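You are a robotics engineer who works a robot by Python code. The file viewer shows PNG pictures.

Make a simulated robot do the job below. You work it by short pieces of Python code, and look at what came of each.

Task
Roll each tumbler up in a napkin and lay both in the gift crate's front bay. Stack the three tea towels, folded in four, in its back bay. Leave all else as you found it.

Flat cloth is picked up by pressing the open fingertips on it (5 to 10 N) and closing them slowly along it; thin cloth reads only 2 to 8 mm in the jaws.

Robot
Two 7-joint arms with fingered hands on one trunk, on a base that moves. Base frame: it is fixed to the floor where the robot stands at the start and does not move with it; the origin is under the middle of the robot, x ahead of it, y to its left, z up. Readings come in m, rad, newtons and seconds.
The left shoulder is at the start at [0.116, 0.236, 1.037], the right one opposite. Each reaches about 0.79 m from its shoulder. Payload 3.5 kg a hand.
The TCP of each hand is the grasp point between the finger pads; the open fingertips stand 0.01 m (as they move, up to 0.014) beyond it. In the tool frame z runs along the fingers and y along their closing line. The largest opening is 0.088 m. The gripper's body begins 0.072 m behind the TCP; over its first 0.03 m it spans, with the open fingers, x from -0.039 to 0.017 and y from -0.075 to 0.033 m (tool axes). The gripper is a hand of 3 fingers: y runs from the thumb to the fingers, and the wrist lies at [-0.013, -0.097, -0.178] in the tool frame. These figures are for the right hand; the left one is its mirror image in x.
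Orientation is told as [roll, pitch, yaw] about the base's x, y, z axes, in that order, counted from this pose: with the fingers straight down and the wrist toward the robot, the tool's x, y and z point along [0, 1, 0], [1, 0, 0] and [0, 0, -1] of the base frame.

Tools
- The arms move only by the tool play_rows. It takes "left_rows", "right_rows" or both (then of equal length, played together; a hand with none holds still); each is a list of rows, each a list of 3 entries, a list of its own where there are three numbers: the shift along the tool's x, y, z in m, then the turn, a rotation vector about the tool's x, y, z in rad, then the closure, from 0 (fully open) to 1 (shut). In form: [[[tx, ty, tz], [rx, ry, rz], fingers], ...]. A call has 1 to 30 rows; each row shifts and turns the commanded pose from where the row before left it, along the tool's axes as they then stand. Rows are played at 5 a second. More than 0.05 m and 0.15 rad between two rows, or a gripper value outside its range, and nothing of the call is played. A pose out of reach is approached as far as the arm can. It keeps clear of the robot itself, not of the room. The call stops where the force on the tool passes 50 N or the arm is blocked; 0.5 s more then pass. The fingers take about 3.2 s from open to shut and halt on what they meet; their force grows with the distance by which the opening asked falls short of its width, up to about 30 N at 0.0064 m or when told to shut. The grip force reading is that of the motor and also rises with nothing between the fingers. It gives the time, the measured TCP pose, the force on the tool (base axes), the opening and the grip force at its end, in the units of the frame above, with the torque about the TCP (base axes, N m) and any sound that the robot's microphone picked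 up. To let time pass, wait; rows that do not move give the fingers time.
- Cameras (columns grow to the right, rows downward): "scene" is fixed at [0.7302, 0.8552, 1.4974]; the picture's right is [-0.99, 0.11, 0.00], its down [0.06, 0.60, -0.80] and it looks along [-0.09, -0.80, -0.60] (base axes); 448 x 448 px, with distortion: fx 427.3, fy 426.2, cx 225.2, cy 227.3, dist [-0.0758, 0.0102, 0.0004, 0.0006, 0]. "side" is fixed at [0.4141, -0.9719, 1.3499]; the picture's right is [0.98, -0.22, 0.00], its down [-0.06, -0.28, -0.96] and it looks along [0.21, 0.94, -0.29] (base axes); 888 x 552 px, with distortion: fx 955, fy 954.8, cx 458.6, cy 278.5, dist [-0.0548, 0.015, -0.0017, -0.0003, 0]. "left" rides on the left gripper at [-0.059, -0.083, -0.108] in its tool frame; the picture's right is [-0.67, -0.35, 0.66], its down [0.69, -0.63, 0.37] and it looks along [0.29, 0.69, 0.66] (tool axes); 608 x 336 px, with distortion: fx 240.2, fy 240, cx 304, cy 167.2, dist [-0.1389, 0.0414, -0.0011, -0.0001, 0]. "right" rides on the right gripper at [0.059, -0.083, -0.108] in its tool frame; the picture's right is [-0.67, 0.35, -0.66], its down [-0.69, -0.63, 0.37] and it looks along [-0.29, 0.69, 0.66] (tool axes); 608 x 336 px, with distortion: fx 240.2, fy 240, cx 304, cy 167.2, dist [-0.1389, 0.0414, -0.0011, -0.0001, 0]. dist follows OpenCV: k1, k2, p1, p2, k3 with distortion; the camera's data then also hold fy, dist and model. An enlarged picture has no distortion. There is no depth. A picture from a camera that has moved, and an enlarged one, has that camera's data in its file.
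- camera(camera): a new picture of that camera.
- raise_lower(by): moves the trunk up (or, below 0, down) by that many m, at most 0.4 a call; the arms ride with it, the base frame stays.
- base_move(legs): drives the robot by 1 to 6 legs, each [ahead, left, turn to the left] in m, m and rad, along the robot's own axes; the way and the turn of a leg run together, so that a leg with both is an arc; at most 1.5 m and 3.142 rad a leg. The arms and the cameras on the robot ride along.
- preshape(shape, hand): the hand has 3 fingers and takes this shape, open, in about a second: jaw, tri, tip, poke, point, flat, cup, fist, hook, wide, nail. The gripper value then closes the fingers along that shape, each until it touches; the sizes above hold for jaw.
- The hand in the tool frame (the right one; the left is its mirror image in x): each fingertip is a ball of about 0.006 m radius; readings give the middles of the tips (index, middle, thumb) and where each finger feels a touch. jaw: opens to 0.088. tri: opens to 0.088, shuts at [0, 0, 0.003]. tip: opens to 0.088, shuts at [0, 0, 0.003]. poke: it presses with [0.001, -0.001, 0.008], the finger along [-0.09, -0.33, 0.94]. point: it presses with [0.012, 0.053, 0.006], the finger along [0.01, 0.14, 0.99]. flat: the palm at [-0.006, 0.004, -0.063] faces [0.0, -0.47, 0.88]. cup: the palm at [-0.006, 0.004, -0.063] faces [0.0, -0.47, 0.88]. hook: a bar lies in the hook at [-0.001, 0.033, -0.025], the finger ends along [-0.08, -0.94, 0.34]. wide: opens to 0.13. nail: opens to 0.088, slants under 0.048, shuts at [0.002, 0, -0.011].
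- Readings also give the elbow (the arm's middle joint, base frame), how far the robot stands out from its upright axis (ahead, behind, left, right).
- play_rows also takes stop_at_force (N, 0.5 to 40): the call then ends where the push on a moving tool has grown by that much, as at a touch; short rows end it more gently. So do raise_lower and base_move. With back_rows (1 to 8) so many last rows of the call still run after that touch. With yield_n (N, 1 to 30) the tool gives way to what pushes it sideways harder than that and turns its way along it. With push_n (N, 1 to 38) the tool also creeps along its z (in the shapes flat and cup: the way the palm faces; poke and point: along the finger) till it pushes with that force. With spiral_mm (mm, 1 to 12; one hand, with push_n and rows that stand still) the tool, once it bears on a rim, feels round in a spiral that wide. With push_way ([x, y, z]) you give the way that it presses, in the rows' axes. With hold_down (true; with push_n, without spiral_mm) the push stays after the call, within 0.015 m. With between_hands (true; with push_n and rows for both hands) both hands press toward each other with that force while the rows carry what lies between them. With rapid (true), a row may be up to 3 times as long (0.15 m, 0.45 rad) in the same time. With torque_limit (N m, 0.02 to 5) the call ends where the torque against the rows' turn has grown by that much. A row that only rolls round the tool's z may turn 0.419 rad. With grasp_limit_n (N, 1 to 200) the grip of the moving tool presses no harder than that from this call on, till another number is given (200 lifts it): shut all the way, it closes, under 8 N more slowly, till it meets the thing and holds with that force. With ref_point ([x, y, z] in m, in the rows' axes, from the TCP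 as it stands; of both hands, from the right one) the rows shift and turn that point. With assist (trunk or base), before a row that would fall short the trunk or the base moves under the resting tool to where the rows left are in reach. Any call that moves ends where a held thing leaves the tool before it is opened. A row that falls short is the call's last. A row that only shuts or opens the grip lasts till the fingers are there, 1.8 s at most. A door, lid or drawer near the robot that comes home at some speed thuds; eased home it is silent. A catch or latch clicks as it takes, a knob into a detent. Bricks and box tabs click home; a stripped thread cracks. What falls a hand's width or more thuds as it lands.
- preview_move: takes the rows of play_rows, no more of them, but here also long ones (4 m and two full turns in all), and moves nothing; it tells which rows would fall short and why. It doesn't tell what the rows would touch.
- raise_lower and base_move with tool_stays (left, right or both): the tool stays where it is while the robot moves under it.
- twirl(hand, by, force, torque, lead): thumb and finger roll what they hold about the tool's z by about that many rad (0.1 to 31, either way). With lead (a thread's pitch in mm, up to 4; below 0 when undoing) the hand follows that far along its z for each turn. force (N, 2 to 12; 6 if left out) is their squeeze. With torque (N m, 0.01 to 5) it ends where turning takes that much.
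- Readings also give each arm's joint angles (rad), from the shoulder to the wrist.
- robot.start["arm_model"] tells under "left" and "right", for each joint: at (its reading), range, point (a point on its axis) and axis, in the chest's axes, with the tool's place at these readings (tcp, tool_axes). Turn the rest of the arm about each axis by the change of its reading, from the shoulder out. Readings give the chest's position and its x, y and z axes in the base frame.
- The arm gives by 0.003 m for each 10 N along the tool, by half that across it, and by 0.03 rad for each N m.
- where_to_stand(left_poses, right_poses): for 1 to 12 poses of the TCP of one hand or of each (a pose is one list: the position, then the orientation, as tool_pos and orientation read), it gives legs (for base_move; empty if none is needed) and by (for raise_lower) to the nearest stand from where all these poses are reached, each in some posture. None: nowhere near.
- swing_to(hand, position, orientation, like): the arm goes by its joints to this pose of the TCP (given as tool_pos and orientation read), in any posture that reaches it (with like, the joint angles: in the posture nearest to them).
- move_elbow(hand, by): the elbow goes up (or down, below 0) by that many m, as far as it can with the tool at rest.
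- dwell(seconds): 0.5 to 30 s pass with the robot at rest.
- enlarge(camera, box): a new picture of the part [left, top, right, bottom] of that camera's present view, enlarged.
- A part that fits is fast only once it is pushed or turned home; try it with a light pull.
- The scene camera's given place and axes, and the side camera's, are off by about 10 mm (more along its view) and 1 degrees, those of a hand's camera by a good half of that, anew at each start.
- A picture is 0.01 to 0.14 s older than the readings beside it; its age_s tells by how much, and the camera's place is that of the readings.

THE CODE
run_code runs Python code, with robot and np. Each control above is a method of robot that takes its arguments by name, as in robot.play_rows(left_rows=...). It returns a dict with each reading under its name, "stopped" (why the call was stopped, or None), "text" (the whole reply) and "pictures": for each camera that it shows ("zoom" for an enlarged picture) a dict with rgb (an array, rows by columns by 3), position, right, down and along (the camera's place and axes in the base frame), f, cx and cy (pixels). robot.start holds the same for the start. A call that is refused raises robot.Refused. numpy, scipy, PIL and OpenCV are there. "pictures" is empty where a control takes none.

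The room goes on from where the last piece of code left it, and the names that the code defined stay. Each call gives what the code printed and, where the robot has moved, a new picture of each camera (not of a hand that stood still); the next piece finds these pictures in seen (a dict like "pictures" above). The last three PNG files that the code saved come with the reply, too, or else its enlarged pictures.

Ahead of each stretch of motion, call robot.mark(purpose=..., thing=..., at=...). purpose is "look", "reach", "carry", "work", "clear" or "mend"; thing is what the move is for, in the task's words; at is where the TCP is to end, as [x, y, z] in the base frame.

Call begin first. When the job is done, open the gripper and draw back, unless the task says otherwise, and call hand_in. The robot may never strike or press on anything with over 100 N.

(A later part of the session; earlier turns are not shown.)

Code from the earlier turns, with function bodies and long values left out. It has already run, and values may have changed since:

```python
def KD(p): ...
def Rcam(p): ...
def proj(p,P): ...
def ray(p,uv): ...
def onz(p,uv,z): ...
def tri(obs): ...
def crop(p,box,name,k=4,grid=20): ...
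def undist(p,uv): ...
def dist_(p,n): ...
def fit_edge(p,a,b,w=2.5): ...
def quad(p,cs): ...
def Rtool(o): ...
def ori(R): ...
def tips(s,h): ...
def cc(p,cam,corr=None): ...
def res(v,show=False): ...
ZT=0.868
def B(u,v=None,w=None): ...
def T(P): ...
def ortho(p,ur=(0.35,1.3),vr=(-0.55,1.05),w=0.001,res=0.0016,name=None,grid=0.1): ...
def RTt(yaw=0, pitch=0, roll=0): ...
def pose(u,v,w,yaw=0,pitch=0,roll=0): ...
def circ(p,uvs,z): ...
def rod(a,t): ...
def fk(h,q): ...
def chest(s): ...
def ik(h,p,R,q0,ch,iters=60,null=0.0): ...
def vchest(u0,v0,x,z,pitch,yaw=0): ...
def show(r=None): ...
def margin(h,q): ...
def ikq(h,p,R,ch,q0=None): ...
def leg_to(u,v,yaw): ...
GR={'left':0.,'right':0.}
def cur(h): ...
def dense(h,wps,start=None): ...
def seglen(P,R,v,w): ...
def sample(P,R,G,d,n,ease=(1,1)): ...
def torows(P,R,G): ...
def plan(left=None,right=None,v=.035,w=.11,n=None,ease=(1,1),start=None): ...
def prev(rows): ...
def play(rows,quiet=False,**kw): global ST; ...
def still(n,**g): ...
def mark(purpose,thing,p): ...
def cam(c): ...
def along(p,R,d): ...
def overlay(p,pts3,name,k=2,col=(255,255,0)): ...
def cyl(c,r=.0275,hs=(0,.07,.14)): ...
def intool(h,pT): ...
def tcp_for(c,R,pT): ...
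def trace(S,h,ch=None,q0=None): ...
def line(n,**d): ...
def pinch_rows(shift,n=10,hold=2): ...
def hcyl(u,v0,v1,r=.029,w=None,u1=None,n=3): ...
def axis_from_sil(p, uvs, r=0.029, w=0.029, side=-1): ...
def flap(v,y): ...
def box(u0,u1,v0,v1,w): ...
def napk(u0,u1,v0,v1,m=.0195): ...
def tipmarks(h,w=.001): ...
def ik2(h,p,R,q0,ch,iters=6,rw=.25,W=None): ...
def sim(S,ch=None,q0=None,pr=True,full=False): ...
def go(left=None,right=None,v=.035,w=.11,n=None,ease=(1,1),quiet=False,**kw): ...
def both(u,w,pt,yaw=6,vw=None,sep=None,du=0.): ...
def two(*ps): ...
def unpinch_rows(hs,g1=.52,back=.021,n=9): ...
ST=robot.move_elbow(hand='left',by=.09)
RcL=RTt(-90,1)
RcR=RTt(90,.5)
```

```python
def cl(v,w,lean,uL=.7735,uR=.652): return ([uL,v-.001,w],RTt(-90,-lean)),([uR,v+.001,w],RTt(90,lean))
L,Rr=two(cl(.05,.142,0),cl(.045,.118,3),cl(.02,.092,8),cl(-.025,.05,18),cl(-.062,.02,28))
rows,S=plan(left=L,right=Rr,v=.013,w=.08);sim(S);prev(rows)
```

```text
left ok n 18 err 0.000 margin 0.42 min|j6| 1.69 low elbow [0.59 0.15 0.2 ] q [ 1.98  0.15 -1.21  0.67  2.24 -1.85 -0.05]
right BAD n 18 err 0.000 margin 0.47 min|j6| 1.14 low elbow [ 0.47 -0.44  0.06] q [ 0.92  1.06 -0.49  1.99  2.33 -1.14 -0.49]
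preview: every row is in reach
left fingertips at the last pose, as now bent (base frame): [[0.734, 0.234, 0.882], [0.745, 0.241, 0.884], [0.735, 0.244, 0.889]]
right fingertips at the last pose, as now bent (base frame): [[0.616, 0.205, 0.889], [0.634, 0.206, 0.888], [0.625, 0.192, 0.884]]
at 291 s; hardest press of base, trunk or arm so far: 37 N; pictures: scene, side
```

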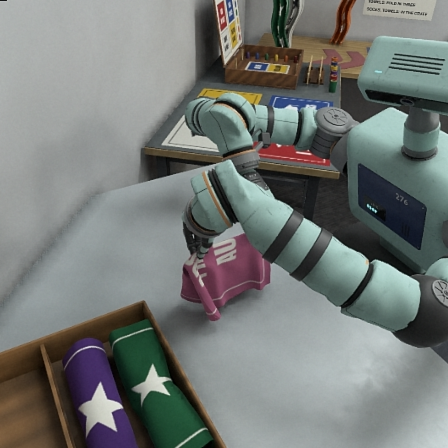

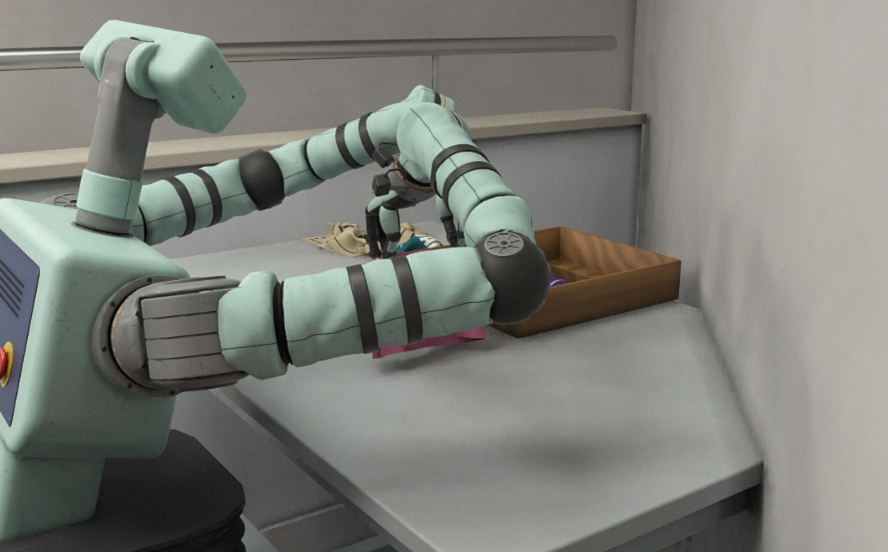

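```python
ST=robot.move_elbow(hand='right',by=.1);show()
L,Rr=two(cl(.05,.142,0),cl(.045,.118,3),cl(.02,.092,8),cl(-.025,.05,17),cl(-.062,.02,25))
rows,S=plan(left=L,right=Rr,v=.013,w=.08);sim(S)
if sim.ok:
    mark('work','fold the pink tea towel again',L[-1][0]);play(rows)
    zc=cc(robot.enlarge(camera='scene',box=[140,200,330,380])['pictures']['zoom'],'scene')
    zd=cc(robot.enlarge(camera='side',box=[340,280,560,420])['pictures']['zoom'],'side')
```

```text
t 296.1 stopped: None
left T [0.7713 0.0102 0.1495] z [ 0.01 -0.01 -1.  ] y [-0.   -1.    0.01] F [-1.9 -0.5  2.1] w 0.0023 ff 29.5 q [ 1.86  0.66 -0.92  1.21  2.39 -1.68 -0.06] elb [0.6  0.31 0.22]
right T [0.6529 0.0132 0.1494] z [-0.  0. -1.] y [0. 1. 0.] F [ 1.3 -0.5  1.8] w 0.0014 ff 30.1 q [ 2.21  1.08 -1.48  1.85  2.59 -1.11 -0.13] elb [ 0.54 -0.34  0.32]
base [0.1917 0.0285] -0.1 chest [0.2481 0.0278 0.174 ] pitch 16.3 [-0.127, 0.327]
hardest press of base, trunk or arm so far : 37 N
stops so far : 1
left ok n 18 err 0.000 margin 0.42 min|j6| 1.69 low elbow [0.6  0.17 0.2 ] q [ 1.95  0.19 -1.19  0.74  2.22 -1.8  -0.06]
right ok n 18 err 0.000 margin 0.18 min|j6| 0.73 low elbow [ 0.49 -0.45  0.19] q [ 1.44  1.35 -1.21  2.02  2.68 -0.74 -0.93]
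t 300.2 stopped: None
left T [ 0.7741 -0.0644  0.0205] z [ 0.01  0.42 -0.91] y [-0.   -0.91 -0.42] F [-3.3  1.8  4.5] w 0.0009 ff 29.9 q [ 1.94  0.19 -1.17  0.75  2.2  -1.8  -0.04] elb [0.6  0.17 0.2 ]
right T [ 0.6525 -0.0617  0.0201] z [ 0.    0.43 -0.9 ] y [0.   0.9  0.43] F [2.2 1.1 3.2] w 0.0012 ff 30.4 q [ 1.41  1.35 -1.16  2.04  2.63 -0.74 -0.88] elb [ 0.49 -0.45  0.18]
base [0.1917 0.0285] -0.1 chest [0.2489 0.0264 0.1722] pitch 16.4 [-0.127, 0.327]
left joints allow a turn about the tool's z of : [0.175, -1.222]
right joints allow a turn about the tool's z of : [0.524, -1.047]
hardest press of base, trunk or arm so far : 37 N
stops so far : 1
at 300 s; hardest press of base, trunk or arm so far: 37 N; pictures: scene, right, left, side, 309_zoom.png, 310_zoom.png
```

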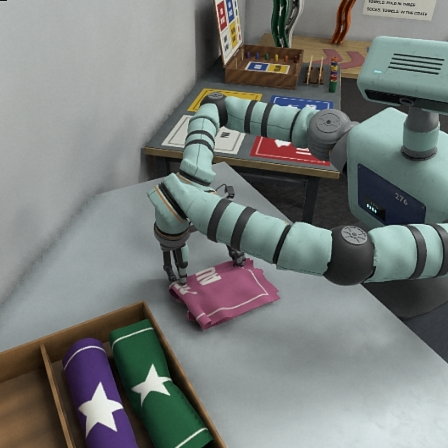

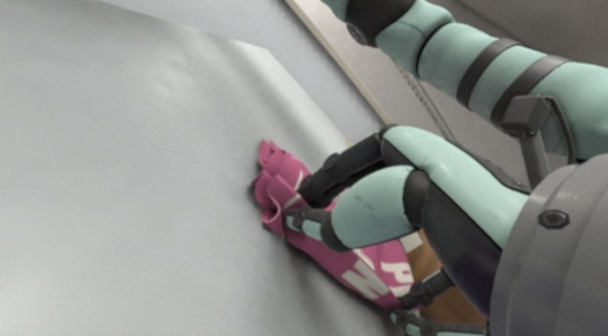

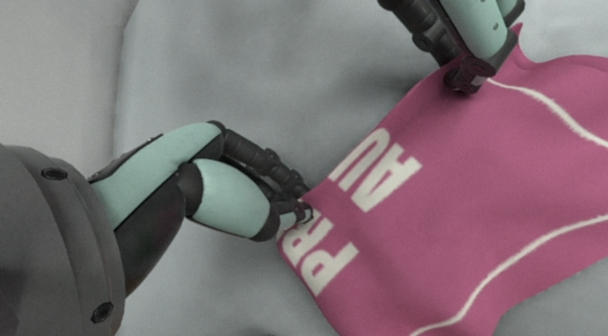

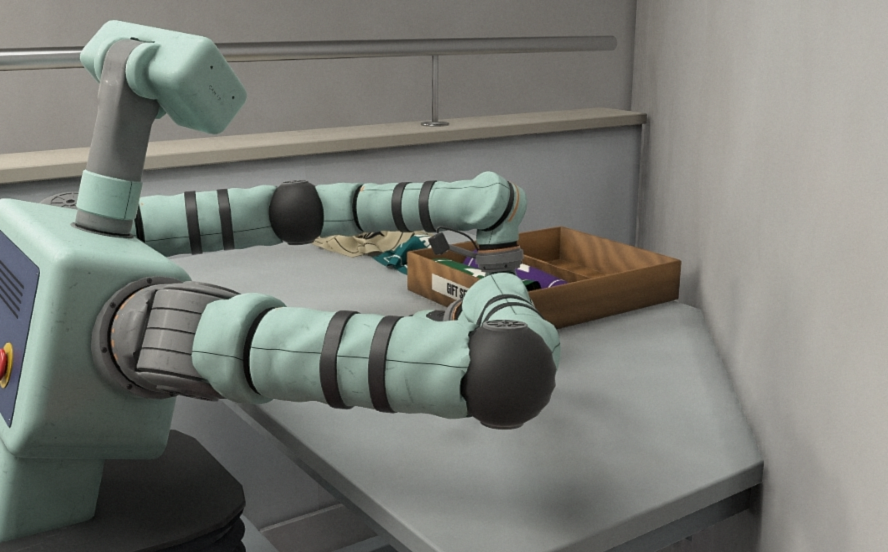

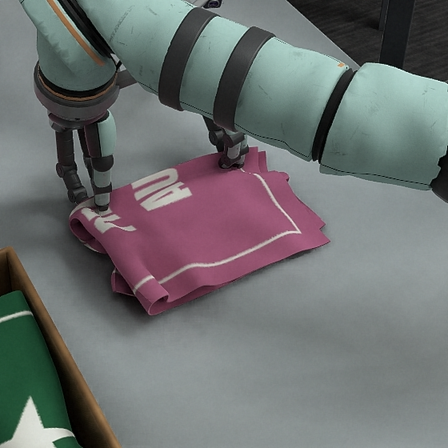

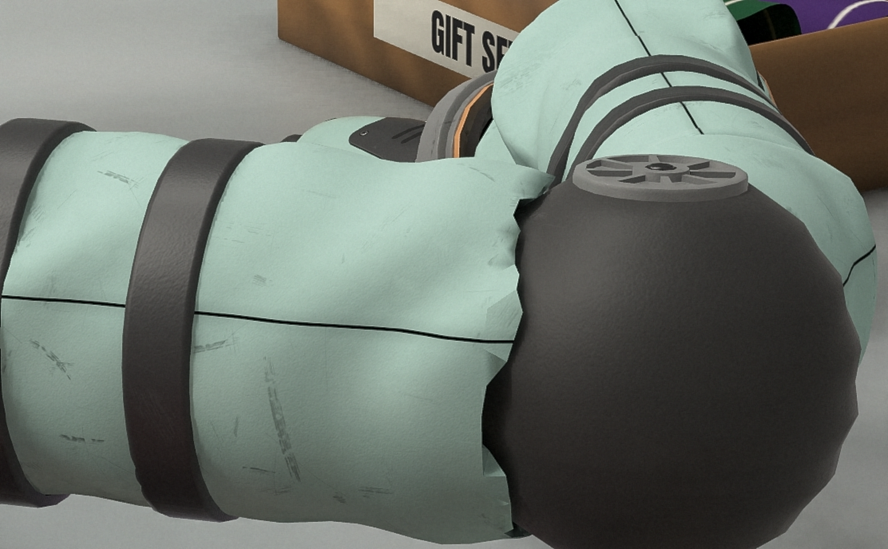

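```python
import inspect
show(ST)
print(ST['text'])
ps=cam('scene'); 
ortho(ps,(0.45,1.25),(-0.35,0.8),0.003,name='o_scene.png') if False else None
```

```text
t 300.2 stopped: None
left T [ 0.7741 -0.0644  0.0205] z [ 0.01  0.42 -0.91] y [-0.   -0.91 -0.42] F [-3.3  1.8  4.5] w 0.0009 ff 29.9 q [ 1.94  0.19 -1.17  0.75  2.2  -1.8  -0.04] elb [0.6  0.17 0.2 ]
right T [ 0.6525 -0.0617  0.0201] z [ 0.    0.43 -0.9 ] y [0.   0.9  0.43] F [2.2 1.1 3.2] w 0.0012 ff 30.4 q [ 1.41  1.35 -1.16  2.04  2.63 -0.74 -0.88] elb [ 0.49 -0.45  0.18]
base [0.1917 0.0285] -0.1 chest [0.2489 0.0264 0.1722] pitch 16.4 [-0.127, 0.327]
left joints allow a turn about the tool's z of : [0.175, -1.222]
right joints allow a turn about the tool's z of : [0.524, -1.047]
hardest press of base, trunk or arm so far : 37 N
stops so far : 1
time: 300.2
left_tool_pos: [0.7385, 0.2409, 0.8885]
left_orientation: [0.005, 0.435, -1.174]
left_contact_force: [-3.7, 0.4, 4.5]
left_wrist_torque: [-0.1, -0.2, 0.17]
left_gripper_width: 0.0009
left_finger_force: 29.9
left_shape: jaw
left_fingertips: [[-0.0061, 0.0083, 0.003], [0.0114, 0.0049, 0.0024], [-0.0004, -0.003, 0.0007]]
left_joint angles: [1.944, 0.19, -1.169, 0.75, 2.203, -1.805, -0.042]
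left_elbow: [0.484, 0.386, 1.066]
right_tool_pos: [0.6254, 0.1962, 0.8881]
right_orientation: [-0.002, -0.442, 1.969]
right_contact_force: [1.6, 1.9, 3.2]
right_wrist_torque: [-0.16, 0.21, 0.27]
right_gripper_width: 0.0012
right_finger_force: 30.4
right_shape: jaw
right_fingertips: [[0.0067, 0.0102, 0.0046], [-0.0053, 0.0061, 0.0026], [0.0031, -0.0052, 0.0017]]
right_joint angles: [1.408, 1.351, -1.159, 2.042, 2.634, -0.735, -0.885]
right_elbow: [0.6231, -0.226, 1.047]
left joints allow a turn about the tool's z of: [0.175, -1.222]
right joints allow a turn about the tool's z of: [0.524, -1.047]
trunk travel left (down, up): [-0.127, 0.327]
robot x, y, heading: [0.1657, 0.1006, 0.397]
stands out: [0.65, 0.24, 0.31, 0.55]
chest position: [0.2192, 0.1209, 1.0402]
chest axes: [[0.8844, 0.3709, -0.2831], [-0.3864, 0.9223, 0.0015], [0.2617, 0.108, 0.9591]]
hardest press of base, trunk or arm so far: 37 N
stops so far: 1
at 300 s; hardest press of base, trunk or arm so far: 37 N; pictures: none, as the robot has not moved
```

```python
from PIL import Image
ps=cam('scene'); pd=cam('side')
Image.fromarray(ps['rgb']).resize((896,896)).save('a_scene.png')
Image.fromarray(pd['rgb']).save('a_side.png')
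ortho(ps,(0.45,1.25),(-0.35,0.8),0.003,name='o_scene.png')
```

```text
at 300 s; hardest press of base, trunk or arm so far: 37 N; pictures: a_scene.png, a_side.png, o_scene.png
```

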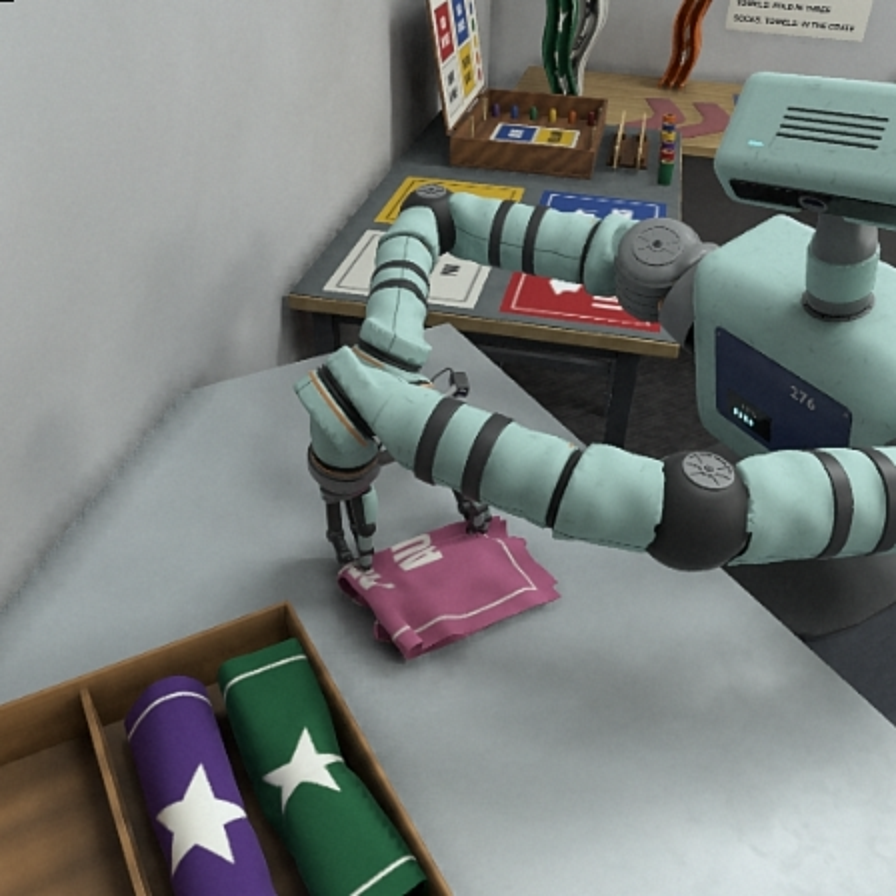

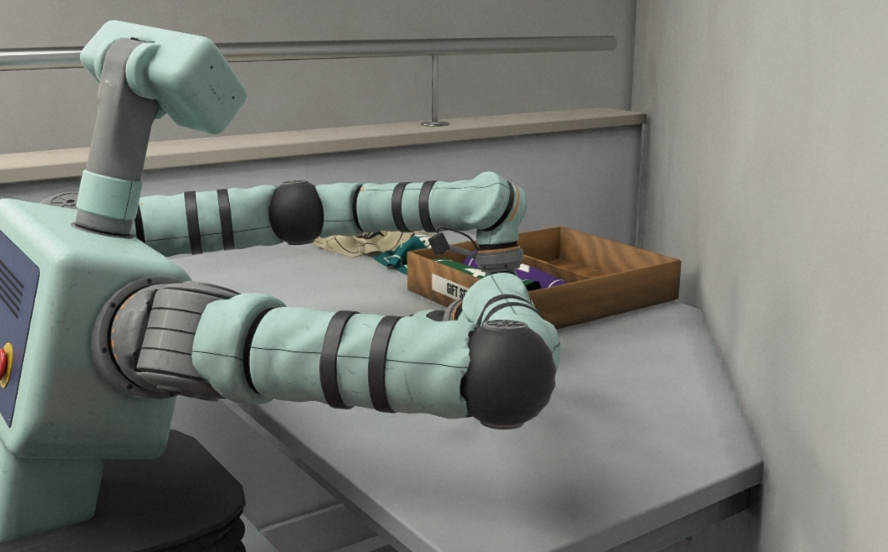

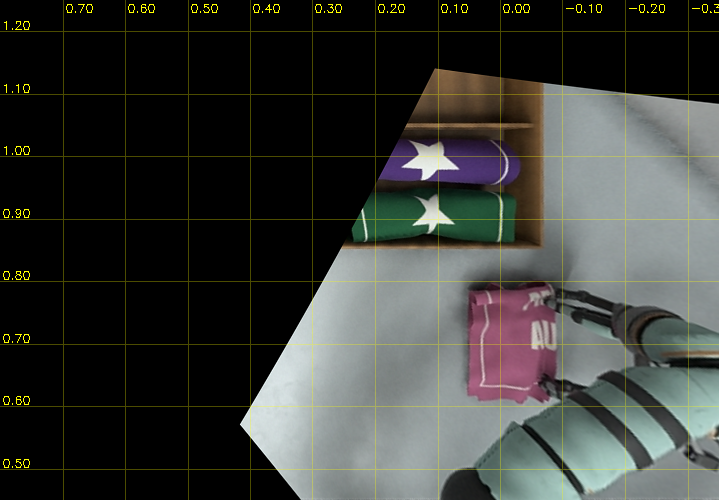

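```python
z=robot.enlarge(camera='scene',box=[155,235,295,345])['pictures']['zoom']
Image.fromarray(z['rgb']).save('a_zoom.png')
pl=cam('left'); pr=cam('right')
Image.fromarray(np.vstack([pl['rgb'],pr['rgb']])).resize((1216,1344)).save('a_hands.png')
print(tips(ST,'left').round(4),tips(ST,'right').round(4))
```

```text
[[0.7353 0.2328 0.8823]
 [0.7504 0.2421 0.8843]
 [0.737  0.2435 0.8891]] [[0.6149 0.2039 0.8883]
 [0.6277 0.2044 0.8884]
 [0.6241 0.1913 0.8843]]
at 300 s; hardest press of base, trunk or arm so far: 37 N; pictures: a_zoom.png, a_hands.png
```

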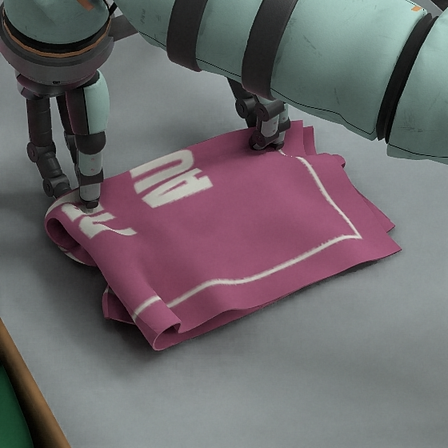

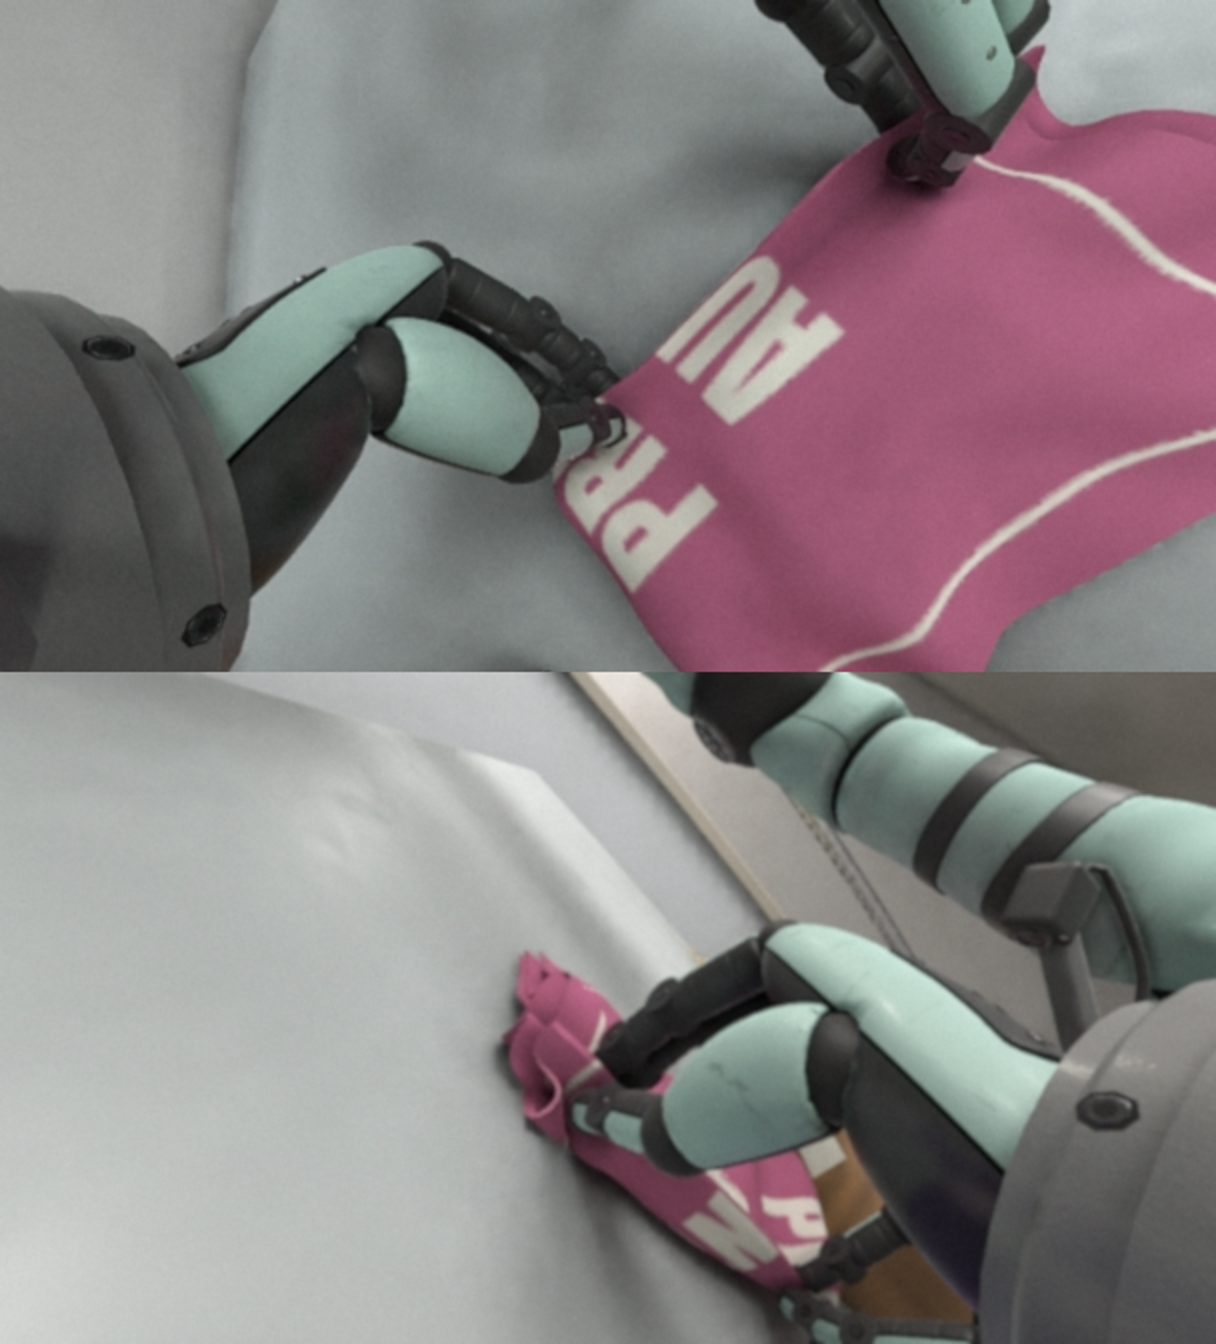

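```python
L=[([.774,-.068,.0215],RTt(-90,-25),.86),([.774,-.074,.026],RTt(-90,-23),.68),([.774,-.080,.055],RTt(-90,-15),.6),([.776,-.045,.085],RTt(-90,-4),.5),([.776,-.02,.08],RTt(-90,1),.42)]
Rr=[([.6525,-.066,.021],RTt(90,25),.86),([.6525,-.072,.0255],RTt(90,23),.68),([.650,-.080,.055],RTt(88,15),.6),([.61,-.13,.14],RTt(65,12),.55),([.55,-.17,.22],RTt(35,15),.5)]
rows,S=plan(left=L,right=Rr,v=.03,w=.1)
sim(S); print(len(rows['left']))
print(np.array([r[2] for r in rows['left']]).round(2))
print(T(np.array(S['left'][0])).round(3)[:8])
```

```text
left ok n 14 err 0.000 margin 0.57 min|j6| 1.57 low elbow [0.61 0.29 0.18] q [ 1.75  0.58 -0.93  1.21  2.25 -1.57 -0.13]
right BAD n 14 err 0.015 margin 0.02 min|j6| 0.76 low elbow [ 0.49 -0.45  0.18] q [ 2.15  2.06 -1.02  2.49  2.35 -1.2   0.87]
14
[0.82 0.66 0.61 0.58 0.56 0.53 0.51 0.49 0.48 0.46 0.45 0.43 0.43 0.42]
[[ 0.774 -0.064  0.02 ]
 [ 0.774 -0.069  0.022]
 [ 0.774 -0.077  0.033]
 [ 0.774 -0.08   0.053]
 [ 0.774 -0.077  0.064]
 [ 0.775 -0.069  0.074]
 [ 0.775 -0.058  0.081]
 [ 0.776 -0.048  0.085]]
at 300 s; hardest press of base, trunk or arm so far: 37 N; pictures: none, as the robot has not moved
```

```python
for w in (0.0,-0.08,-0.15,-0.25):
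    print(w,[T(onz(ps,np.array(uv)/2.,ZT+w)).round(2)[:2].tolist() for uv in [(678,348),(287,297),(668,183),(450,165),(592,178)]])
for pose_ in [([.62,-.20,.18],RTt(35,15)),([.65,-.18,.20],RTt(20,20)),([.62,-.15,.2],RTt(45,30)),([.64,-.2,.16],RTt(10,10)),([.60,-.2,.16],RTt(0,10)),([.62,-.2,.2],RTt(0,25))]:
    Rr=[([.650,-.080,.055],RTt(88,15),.6),(pose_[0],pose_[1],.5)]
    rows,S=plan(right=Rr,v=.03,w=.1); print(pose_[0],end=' '); q=sim(S)
```

```text
0.0 [[[0.19, -0.26, 0.0]], [[0.63, -0.66, 0.0]], [[-0.25, -0.79, 0.0]], [[0.11, -1.08, 0.0]], [[-0.12, -0.88, 0.0]]]
-0.08 [[[0.08, -0.36, -0.08]], [[0.58, -0.81, -0.08]], [[-0.41, -0.96, -0.08]], [[-0.01, -1.28, -0.08]], [[-0.27, -1.06, -0.08]]]
-0.15 [[[-0.01, -0.45, -0.15]], [[0.54, -0.94, -0.15]], [[-0.56, -1.1, -0.15]], [[-0.11, -1.46, -0.15]], [[-0.39, -1.21, -0.15]]]
-0.25 [[[-0.14, -0.57, -0.25]], [[0.48, -1.13, -0.25]], [[-0.76, -1.31, -0.25]], [[-0.25, -1.71, -0.25]], [[-0.58, -1.43, -0.25]]]
[0.62, -0.2, 0.18] right ok n 13 err 0.000 margin 0.10 min|j6| 0.76 low elbow [ 0.49 -0.45  0.18] q [ 1.92  2.03 -1.14  2.41  2.13 -0.97  0.61]
[0.65, -0.18, 0.2] right ok n 16 err 0.000 margin 0.07 min|j6| 0.76 low elbow [ 0.49 -0.45  0.18] q [ 2.06  1.86 -1.17  2.45  1.77 -1.17  1.26]
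[0.62, -0.15, 0.2] right ok n 12 err 0.000 margin 0.03 min|j6| 0.54 low elbow [ 0.49 -0.45  0.18] q [ 1.87  2.03 -1.15  2.48  2.01 -0.54  0.41]
[0.64, -0.2, 0.16] right ok n 18 err 0.000 margin 0.05 min|j6| 0.76 low elbow [ 0.49 -0.45  0.18] q [ 2.08  1.82 -1.26  2.47  1.85 -1.41  1.48]
[0.6, -0.2, 0.16] right BAD n 20 err 0.047 margin 0.02 min|j6| 0.76 low elbow [ 0.49 -0.45  0.18] q [ 2.09  1.82 -1.13  2.49  1.99 -1.67  1.85]
[0.62, -0.2, 0.2] right BAD n 21 err 0.067 margin 0.02 min|j6| 0.76 low elbow [ 0.49 -0.45  0.18] q [ 1.95  1.86 -0.92  2.49  1.78 -1.63  1.89]
at 300 s; hardest press of base, trunk or arm so far: 37 N; pictures: none, as the robot has not moved
```

```python
L=[([.774,-.080,.055],RTt(-90,-15),.6),([.776,-.05,.08],RTt(-90,-5),.5),([.776,-.02,.08],RTt(-90,1),.42)]
Rr=[([.652,-.080,.055],RTt(88,17),.6),([.665,-.15,.12],RTt(68,15),.55),([.69,-.22,.15],RTt(45,15),.5)]
r1,S1=plan(left=[([.774,-.067,.021],RTt(-90,-25),.85),([.774,-.072,.025],RTt(-90,-24),.68)],right=[([.6525,-.065,.0205],RTt(90,25),.85),([.6525,-.070,.0245],RTt(90,24),.68)],n=6,ease=(0,0))
for h in r1:
    for r,g in zip(r1[h],np.linspace(1,.68,7)[1:]): r[2]=float(g)
mark('clear','pink tea towel',[.776,-.02,.08])
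play(r1,quiet=True)
go(left=L,right=Rr,v=.03,w=.1,ease=(0,1))
z=robot.enlarge(camera='scene',box=[155,235,295,345])['pictures']['zoom']
Image.fromarray(z['rgb']).resize((896,896)).save('a_zoom.png')
ortho(cc(z,'scene'),(0.55,0.88),(-0.15,0.15),0.008,res=.0004,grid=.05,name='o_scene.png');
```

```text
left ok n 11 err 0.000 margin 0.57 min|j6| 1.57 low elbow [0.61 0.29 0.18] q [ 1.74  0.57 -0.92  1.21  2.24 -1.57 -0.13]
right ok n 11 err 0.000 margin 0.23 min|j6| 0.81 low elbow [ 0.48 -0.45  0.18] q [ 1.76  1.87 -1.21  2.12  2.29 -0.85  0.07]
t 305.7 stopped: None
left T [ 0.7761 -0.0199  0.0791] z [-0.   -0.02 -1.  ] y [-0.   -1.    0.02] F [-0.5  0.7  1.7] w 0.0505 ff 0.0 q [ 1.77  0.58 -0.96  1.21  2.26 -1.53 -0.14] elb [0.61 0.3  0.18]
right T [ 0.6901 -0.22    0.1501] z [ 0.18  0.19 -0.97] y [0.68 0.68 0.26] F [-1.1  0.4  0.9] w 0.0426 ff 0.1 q [ 1.7   1.87 -1.14  2.13  2.29 -0.85  0.08] elb [ 0.36 -0.49  0.27]
base [0.1917 0.0285] -0.1 chest [0.2488 0.0267 0.1723] pitch 16.4 [-0.127, 0.327]
left joints allow a turn about the tool's z of : [0.698, -2.618]
right joints allow a turn about the tool's z of : [1.745, -0.698]
hardest press of base, trunk or arm so far : 37 N
stops so far : 1
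at 306 s; hardest press of base, trunk or arm so far: 37 N; pictures: scene, right, left, side, a_zoom.png, o_scene.png
```

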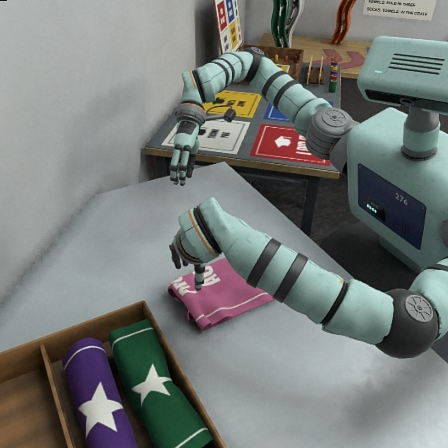

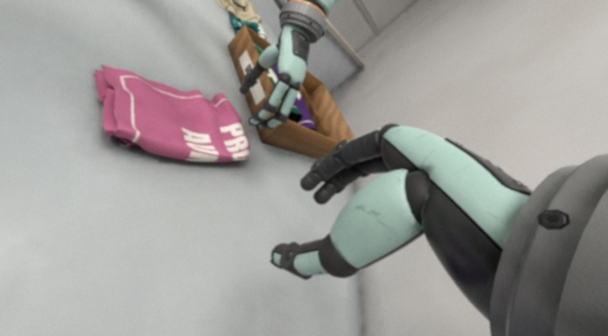

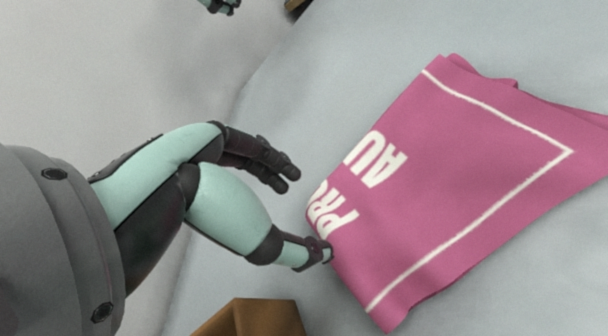

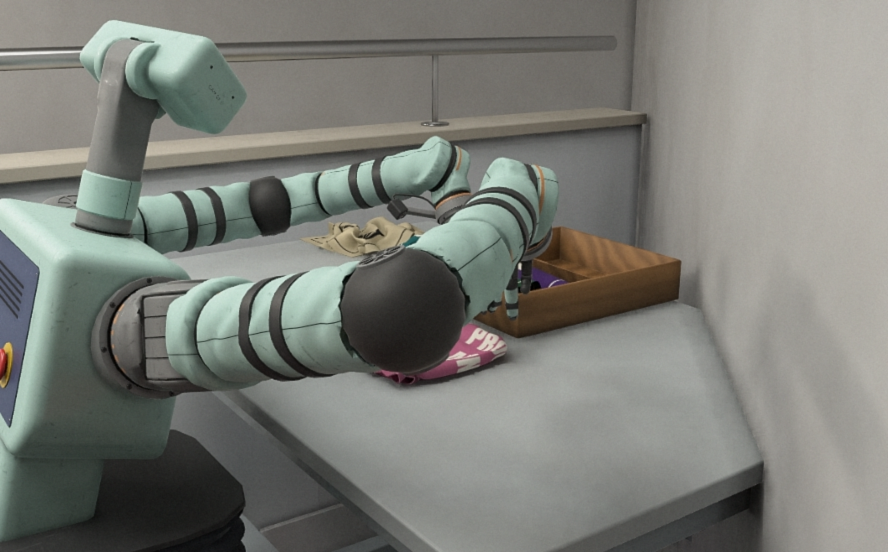

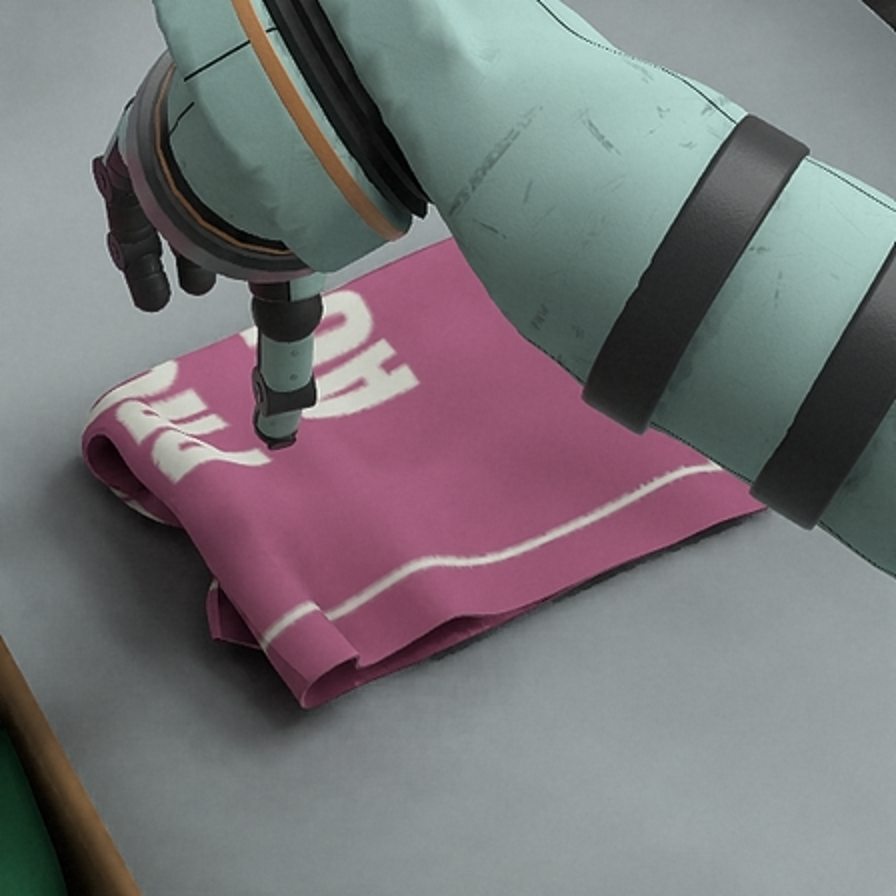

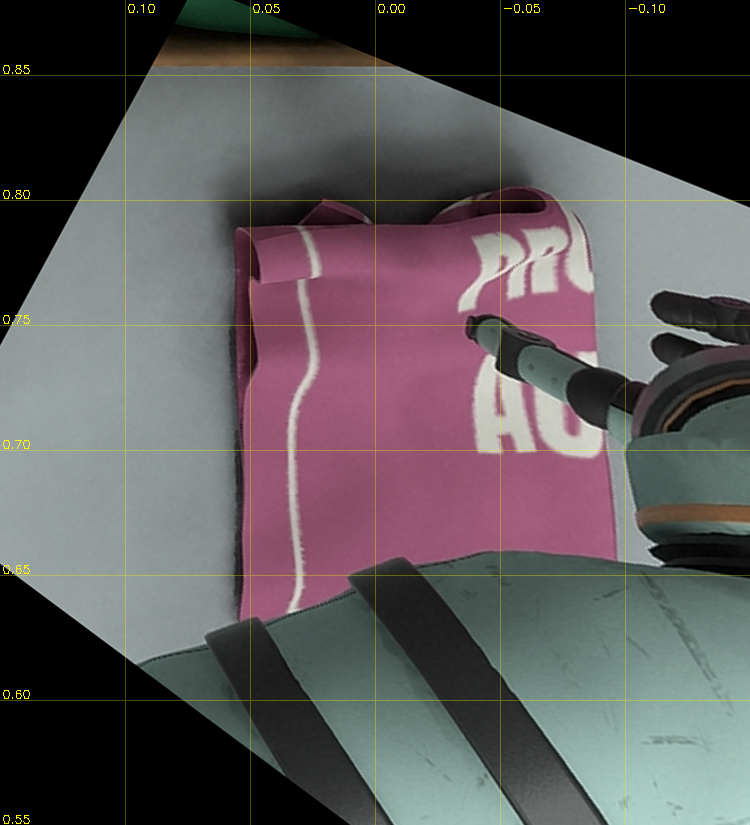

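```python
z1=robot.enlarge(camera='right',box=[80,45,270,185])['pictures']['zoom']
z2=robot.enlarge(camera='side',box=[370,300,530,400])['pictures']['zoom']
Image.fromarray(z1['rgb']).resize((1000,int(1000*z1['rgb'].shape[0]/z1['rgb'].shape[1]))).save('a_r.png')
Image.fromarray(z2['rgb']).save('a_s.png')
pl=cam('left')
a=ortho(pl,(0.55,0.88),(-0.15,0.15),0.01,res=.0006,grid=.05)
b=ortho(cc(z1,'right'),(0.55,0.88),(-0.15,0.15),0.01,res=.0006,grid=.05)
Image.fromarray(np.hstack([a,b])).save('o_h.png')
```

```text
at 306 s; hardest press of base, trunk or arm so far: 37 N; pictures: a_r.png, a_s.png, o_h.png
```

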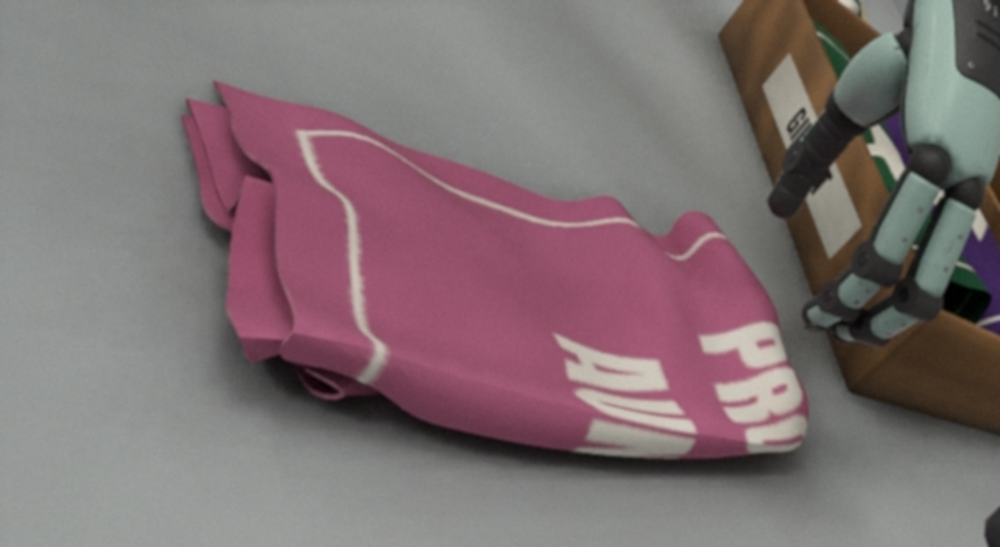

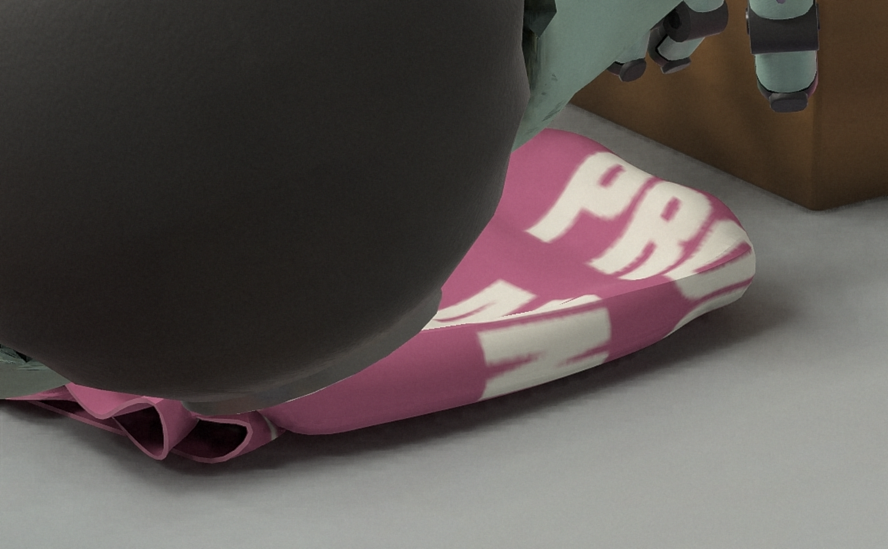

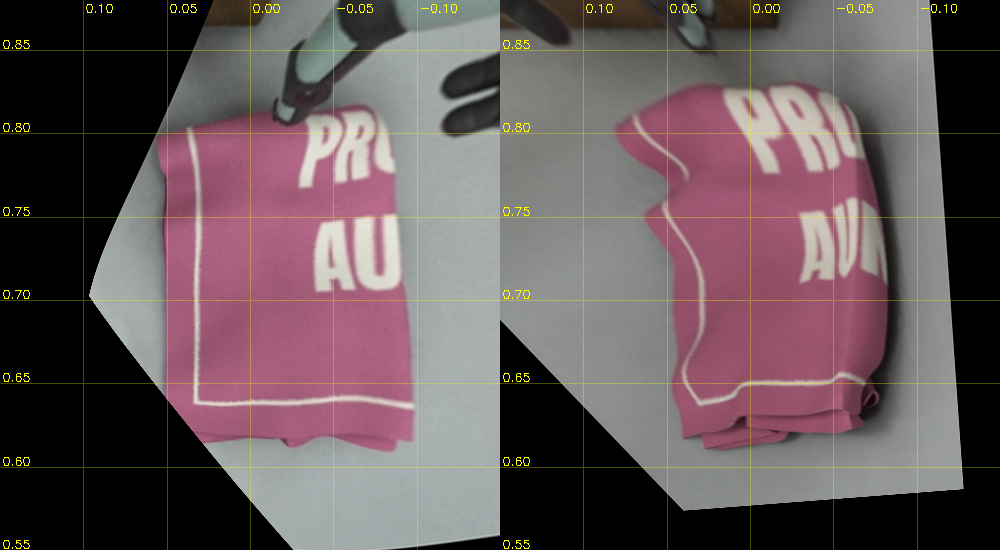

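```python
mark('reach','pink tea towel',[.768,-.019,.016])
go(left=[([.769,-.019,.04],RTt(-90,1),.42),([.768,-.019,.0185],RTt(-90,1),.42)],v=.018,quiet=True)
show()
play(still(6,left=.42),push_n=9.5)
print(T(tips(ST,'left')).round(4))
z=robot.enlarge(camera='scene',box=[155,235,295,345])['pictures']['zoom']
Image.fromarray(z['rgb']).resize((896,896)).save('a_zoom.png')
```

```text
t 307.4 stopped: None
left T [ 0.7687 -0.0192  0.0187] z [ 0.   -0.02 -1.  ] y [-0.   -1.    0.02] F [-1.8 -0.1  3.5] w 0.0505 ff 0.1 q [ 1.64  0.58 -0.98  1.3   2.13 -1.42 -0.17] elb [0.61 0.31 0.14]
right T [ 0.6906 -0.22    0.1496] z [ 0.18  0.19 -0.97] y [0.68 0.68 0.26] F [-0.8 -0.4  1.6] w 0.0426 ff 0.1 q [ 1.7   1.87 -1.14  2.12  2.29 -0.85  0.08] elb [ 0.36 -0.49  0.27]
base [0.1917 0.0285] -0.1 chest [0.2491 0.0268 0.1722] pitch 16.5 [-0.127, 0.327]
left joints allow a turn about the tool's z of : [0.873, -2.618]
hardest press of base, trunk or arm so far : 37 N
stops so far : 1
t 309.0 stopped: None
left T [ 0.7685 -0.0194  0.0145] z [ 0.   -0.02 -1.  ] y [-0.   -1.    0.02] F [-1.1  0.5  7.8] w 0.0505 ff 0.1 q [ 1.63  0.57 -0.98  1.3   2.12 -1.42 -0.18] elb [0.61 0.31 0.14]
right T [ 0.6899 -0.2192  0.15  ] z [ 0.18  0.19 -0.97] y [0.68 0.68 0.26] F [-0.5 -0.4  1.6] w 0.0426 ff 0.0 q [ 1.7   1.86 -1.14  2.13  2.29 -0.85  0.08] elb [ 0.36 -0.49  0.27]
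base [0.1917 0.0285] -0.1 chest [0.248  0.0268 0.1724] pitch 16.4 [-0.127, 0.327]
left_mean force : [-1.23, -0.09, 5.88]
right_mean force : [-0.28, -0.6, 1.78]
left joints allow a turn about the tool's z of : [0.873, -2.618]
hardest press of base, trunk or arm so far : 37 N
stops so far : 1
[[ 0.7641 -0.0502  0.0119]
 [ 0.778  -0.0507  0.0122]
 [ 0.7684  0.0121  0.0123]]
at 309 s; hardest press of base, trunk or arm so far: 37 N; pictures: scene, left, side, a_zoom.png
```

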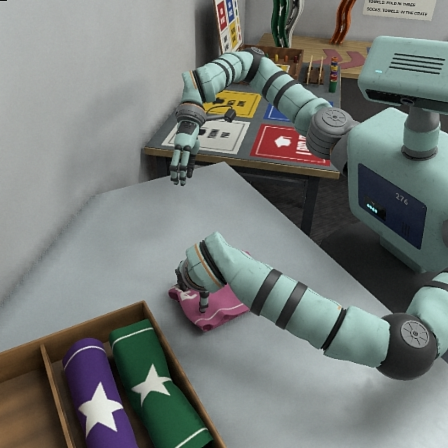

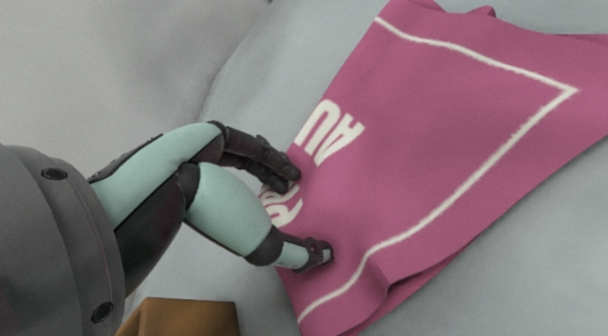

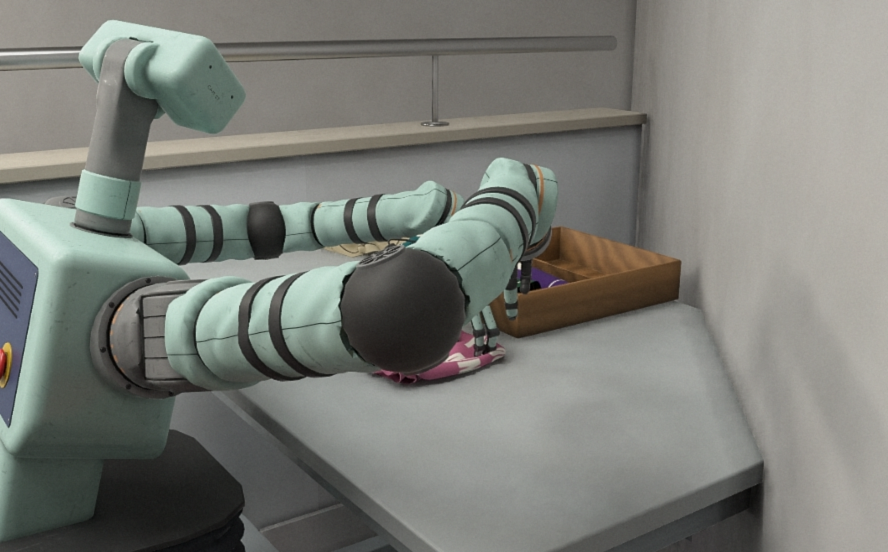

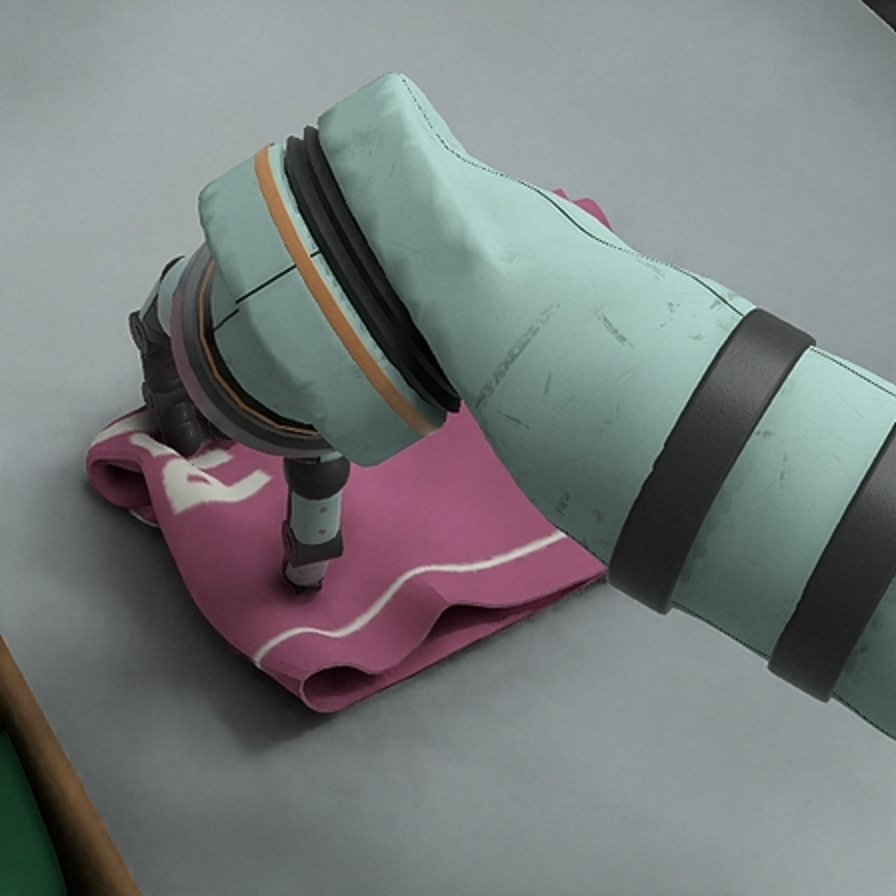

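```python
mark('work','pink tea towel',[.768,-.019,.0145])
r=still(2,left=.42); r2=pinch_rows({'left':0.},n=12,hold=2)
play({'left':r['left']+r2['left']},push_n=9.5)
print(T(tips(ST,'left')).round(4))
z=robot.enlarge(camera='scene',box=[155,235,295,345])['pictures']['zoom']
Image.fromarray(z['rgb']).resize((896,896)).save('a_zoom.png')
z2=robot.enlarge(camera='side',box=[390,300,550,400])['pictures']['zoom']
Image.fromarray(z2['rgb']).save('a_s.png')
```

```text
t 313.8 stopped: None
left T [ 0.768  -0.0199  0.0127] z [ 0.   -0.03 -1.  ] y [-0.   -1.    0.03] F [-0.6  1.1  8.2] w 0.0093 ff 29.9 q [ 1.62  0.57 -0.98  1.3   2.12 -1.41 -0.18] elb [0.6  0.31 0.14]
right T [ 0.6899 -0.2192  0.15  ] z [ 0.18  0.19 -0.97] y [0.68 0.68 0.26] F [-0.8 -0.4  1.1] w 0.0426 ff 0.1 q [ 1.7   1.86 -1.14  2.12  2.29 -0.85  0.08] elb [ 0.36 -0.49  0.27]
base [0.1917 0.0285] -0.1 chest [0.2479 0.0268 0.1723] pitch 16.4 [-0.127, 0.327]
left_mean force : [-0.99, 0.69, 8.61]
right_mean force : [-0.26, -0.5, 1.43]
left joints allow a turn about the tool's z of : [0.873, -2.618]
hardest press of base, trunk or arm so far : 37 N
stops so far : 1
[[ 0.7631 -0.0302  0.0096]
 [ 0.7782 -0.0296  0.011 ]
 [ 0.7659 -0.0163  0.0126]]
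at 314 s; hardest press of base, trunk or arm so far: 37 N; pictures: scene, left, side, a_zoom.png, a_s.png
```

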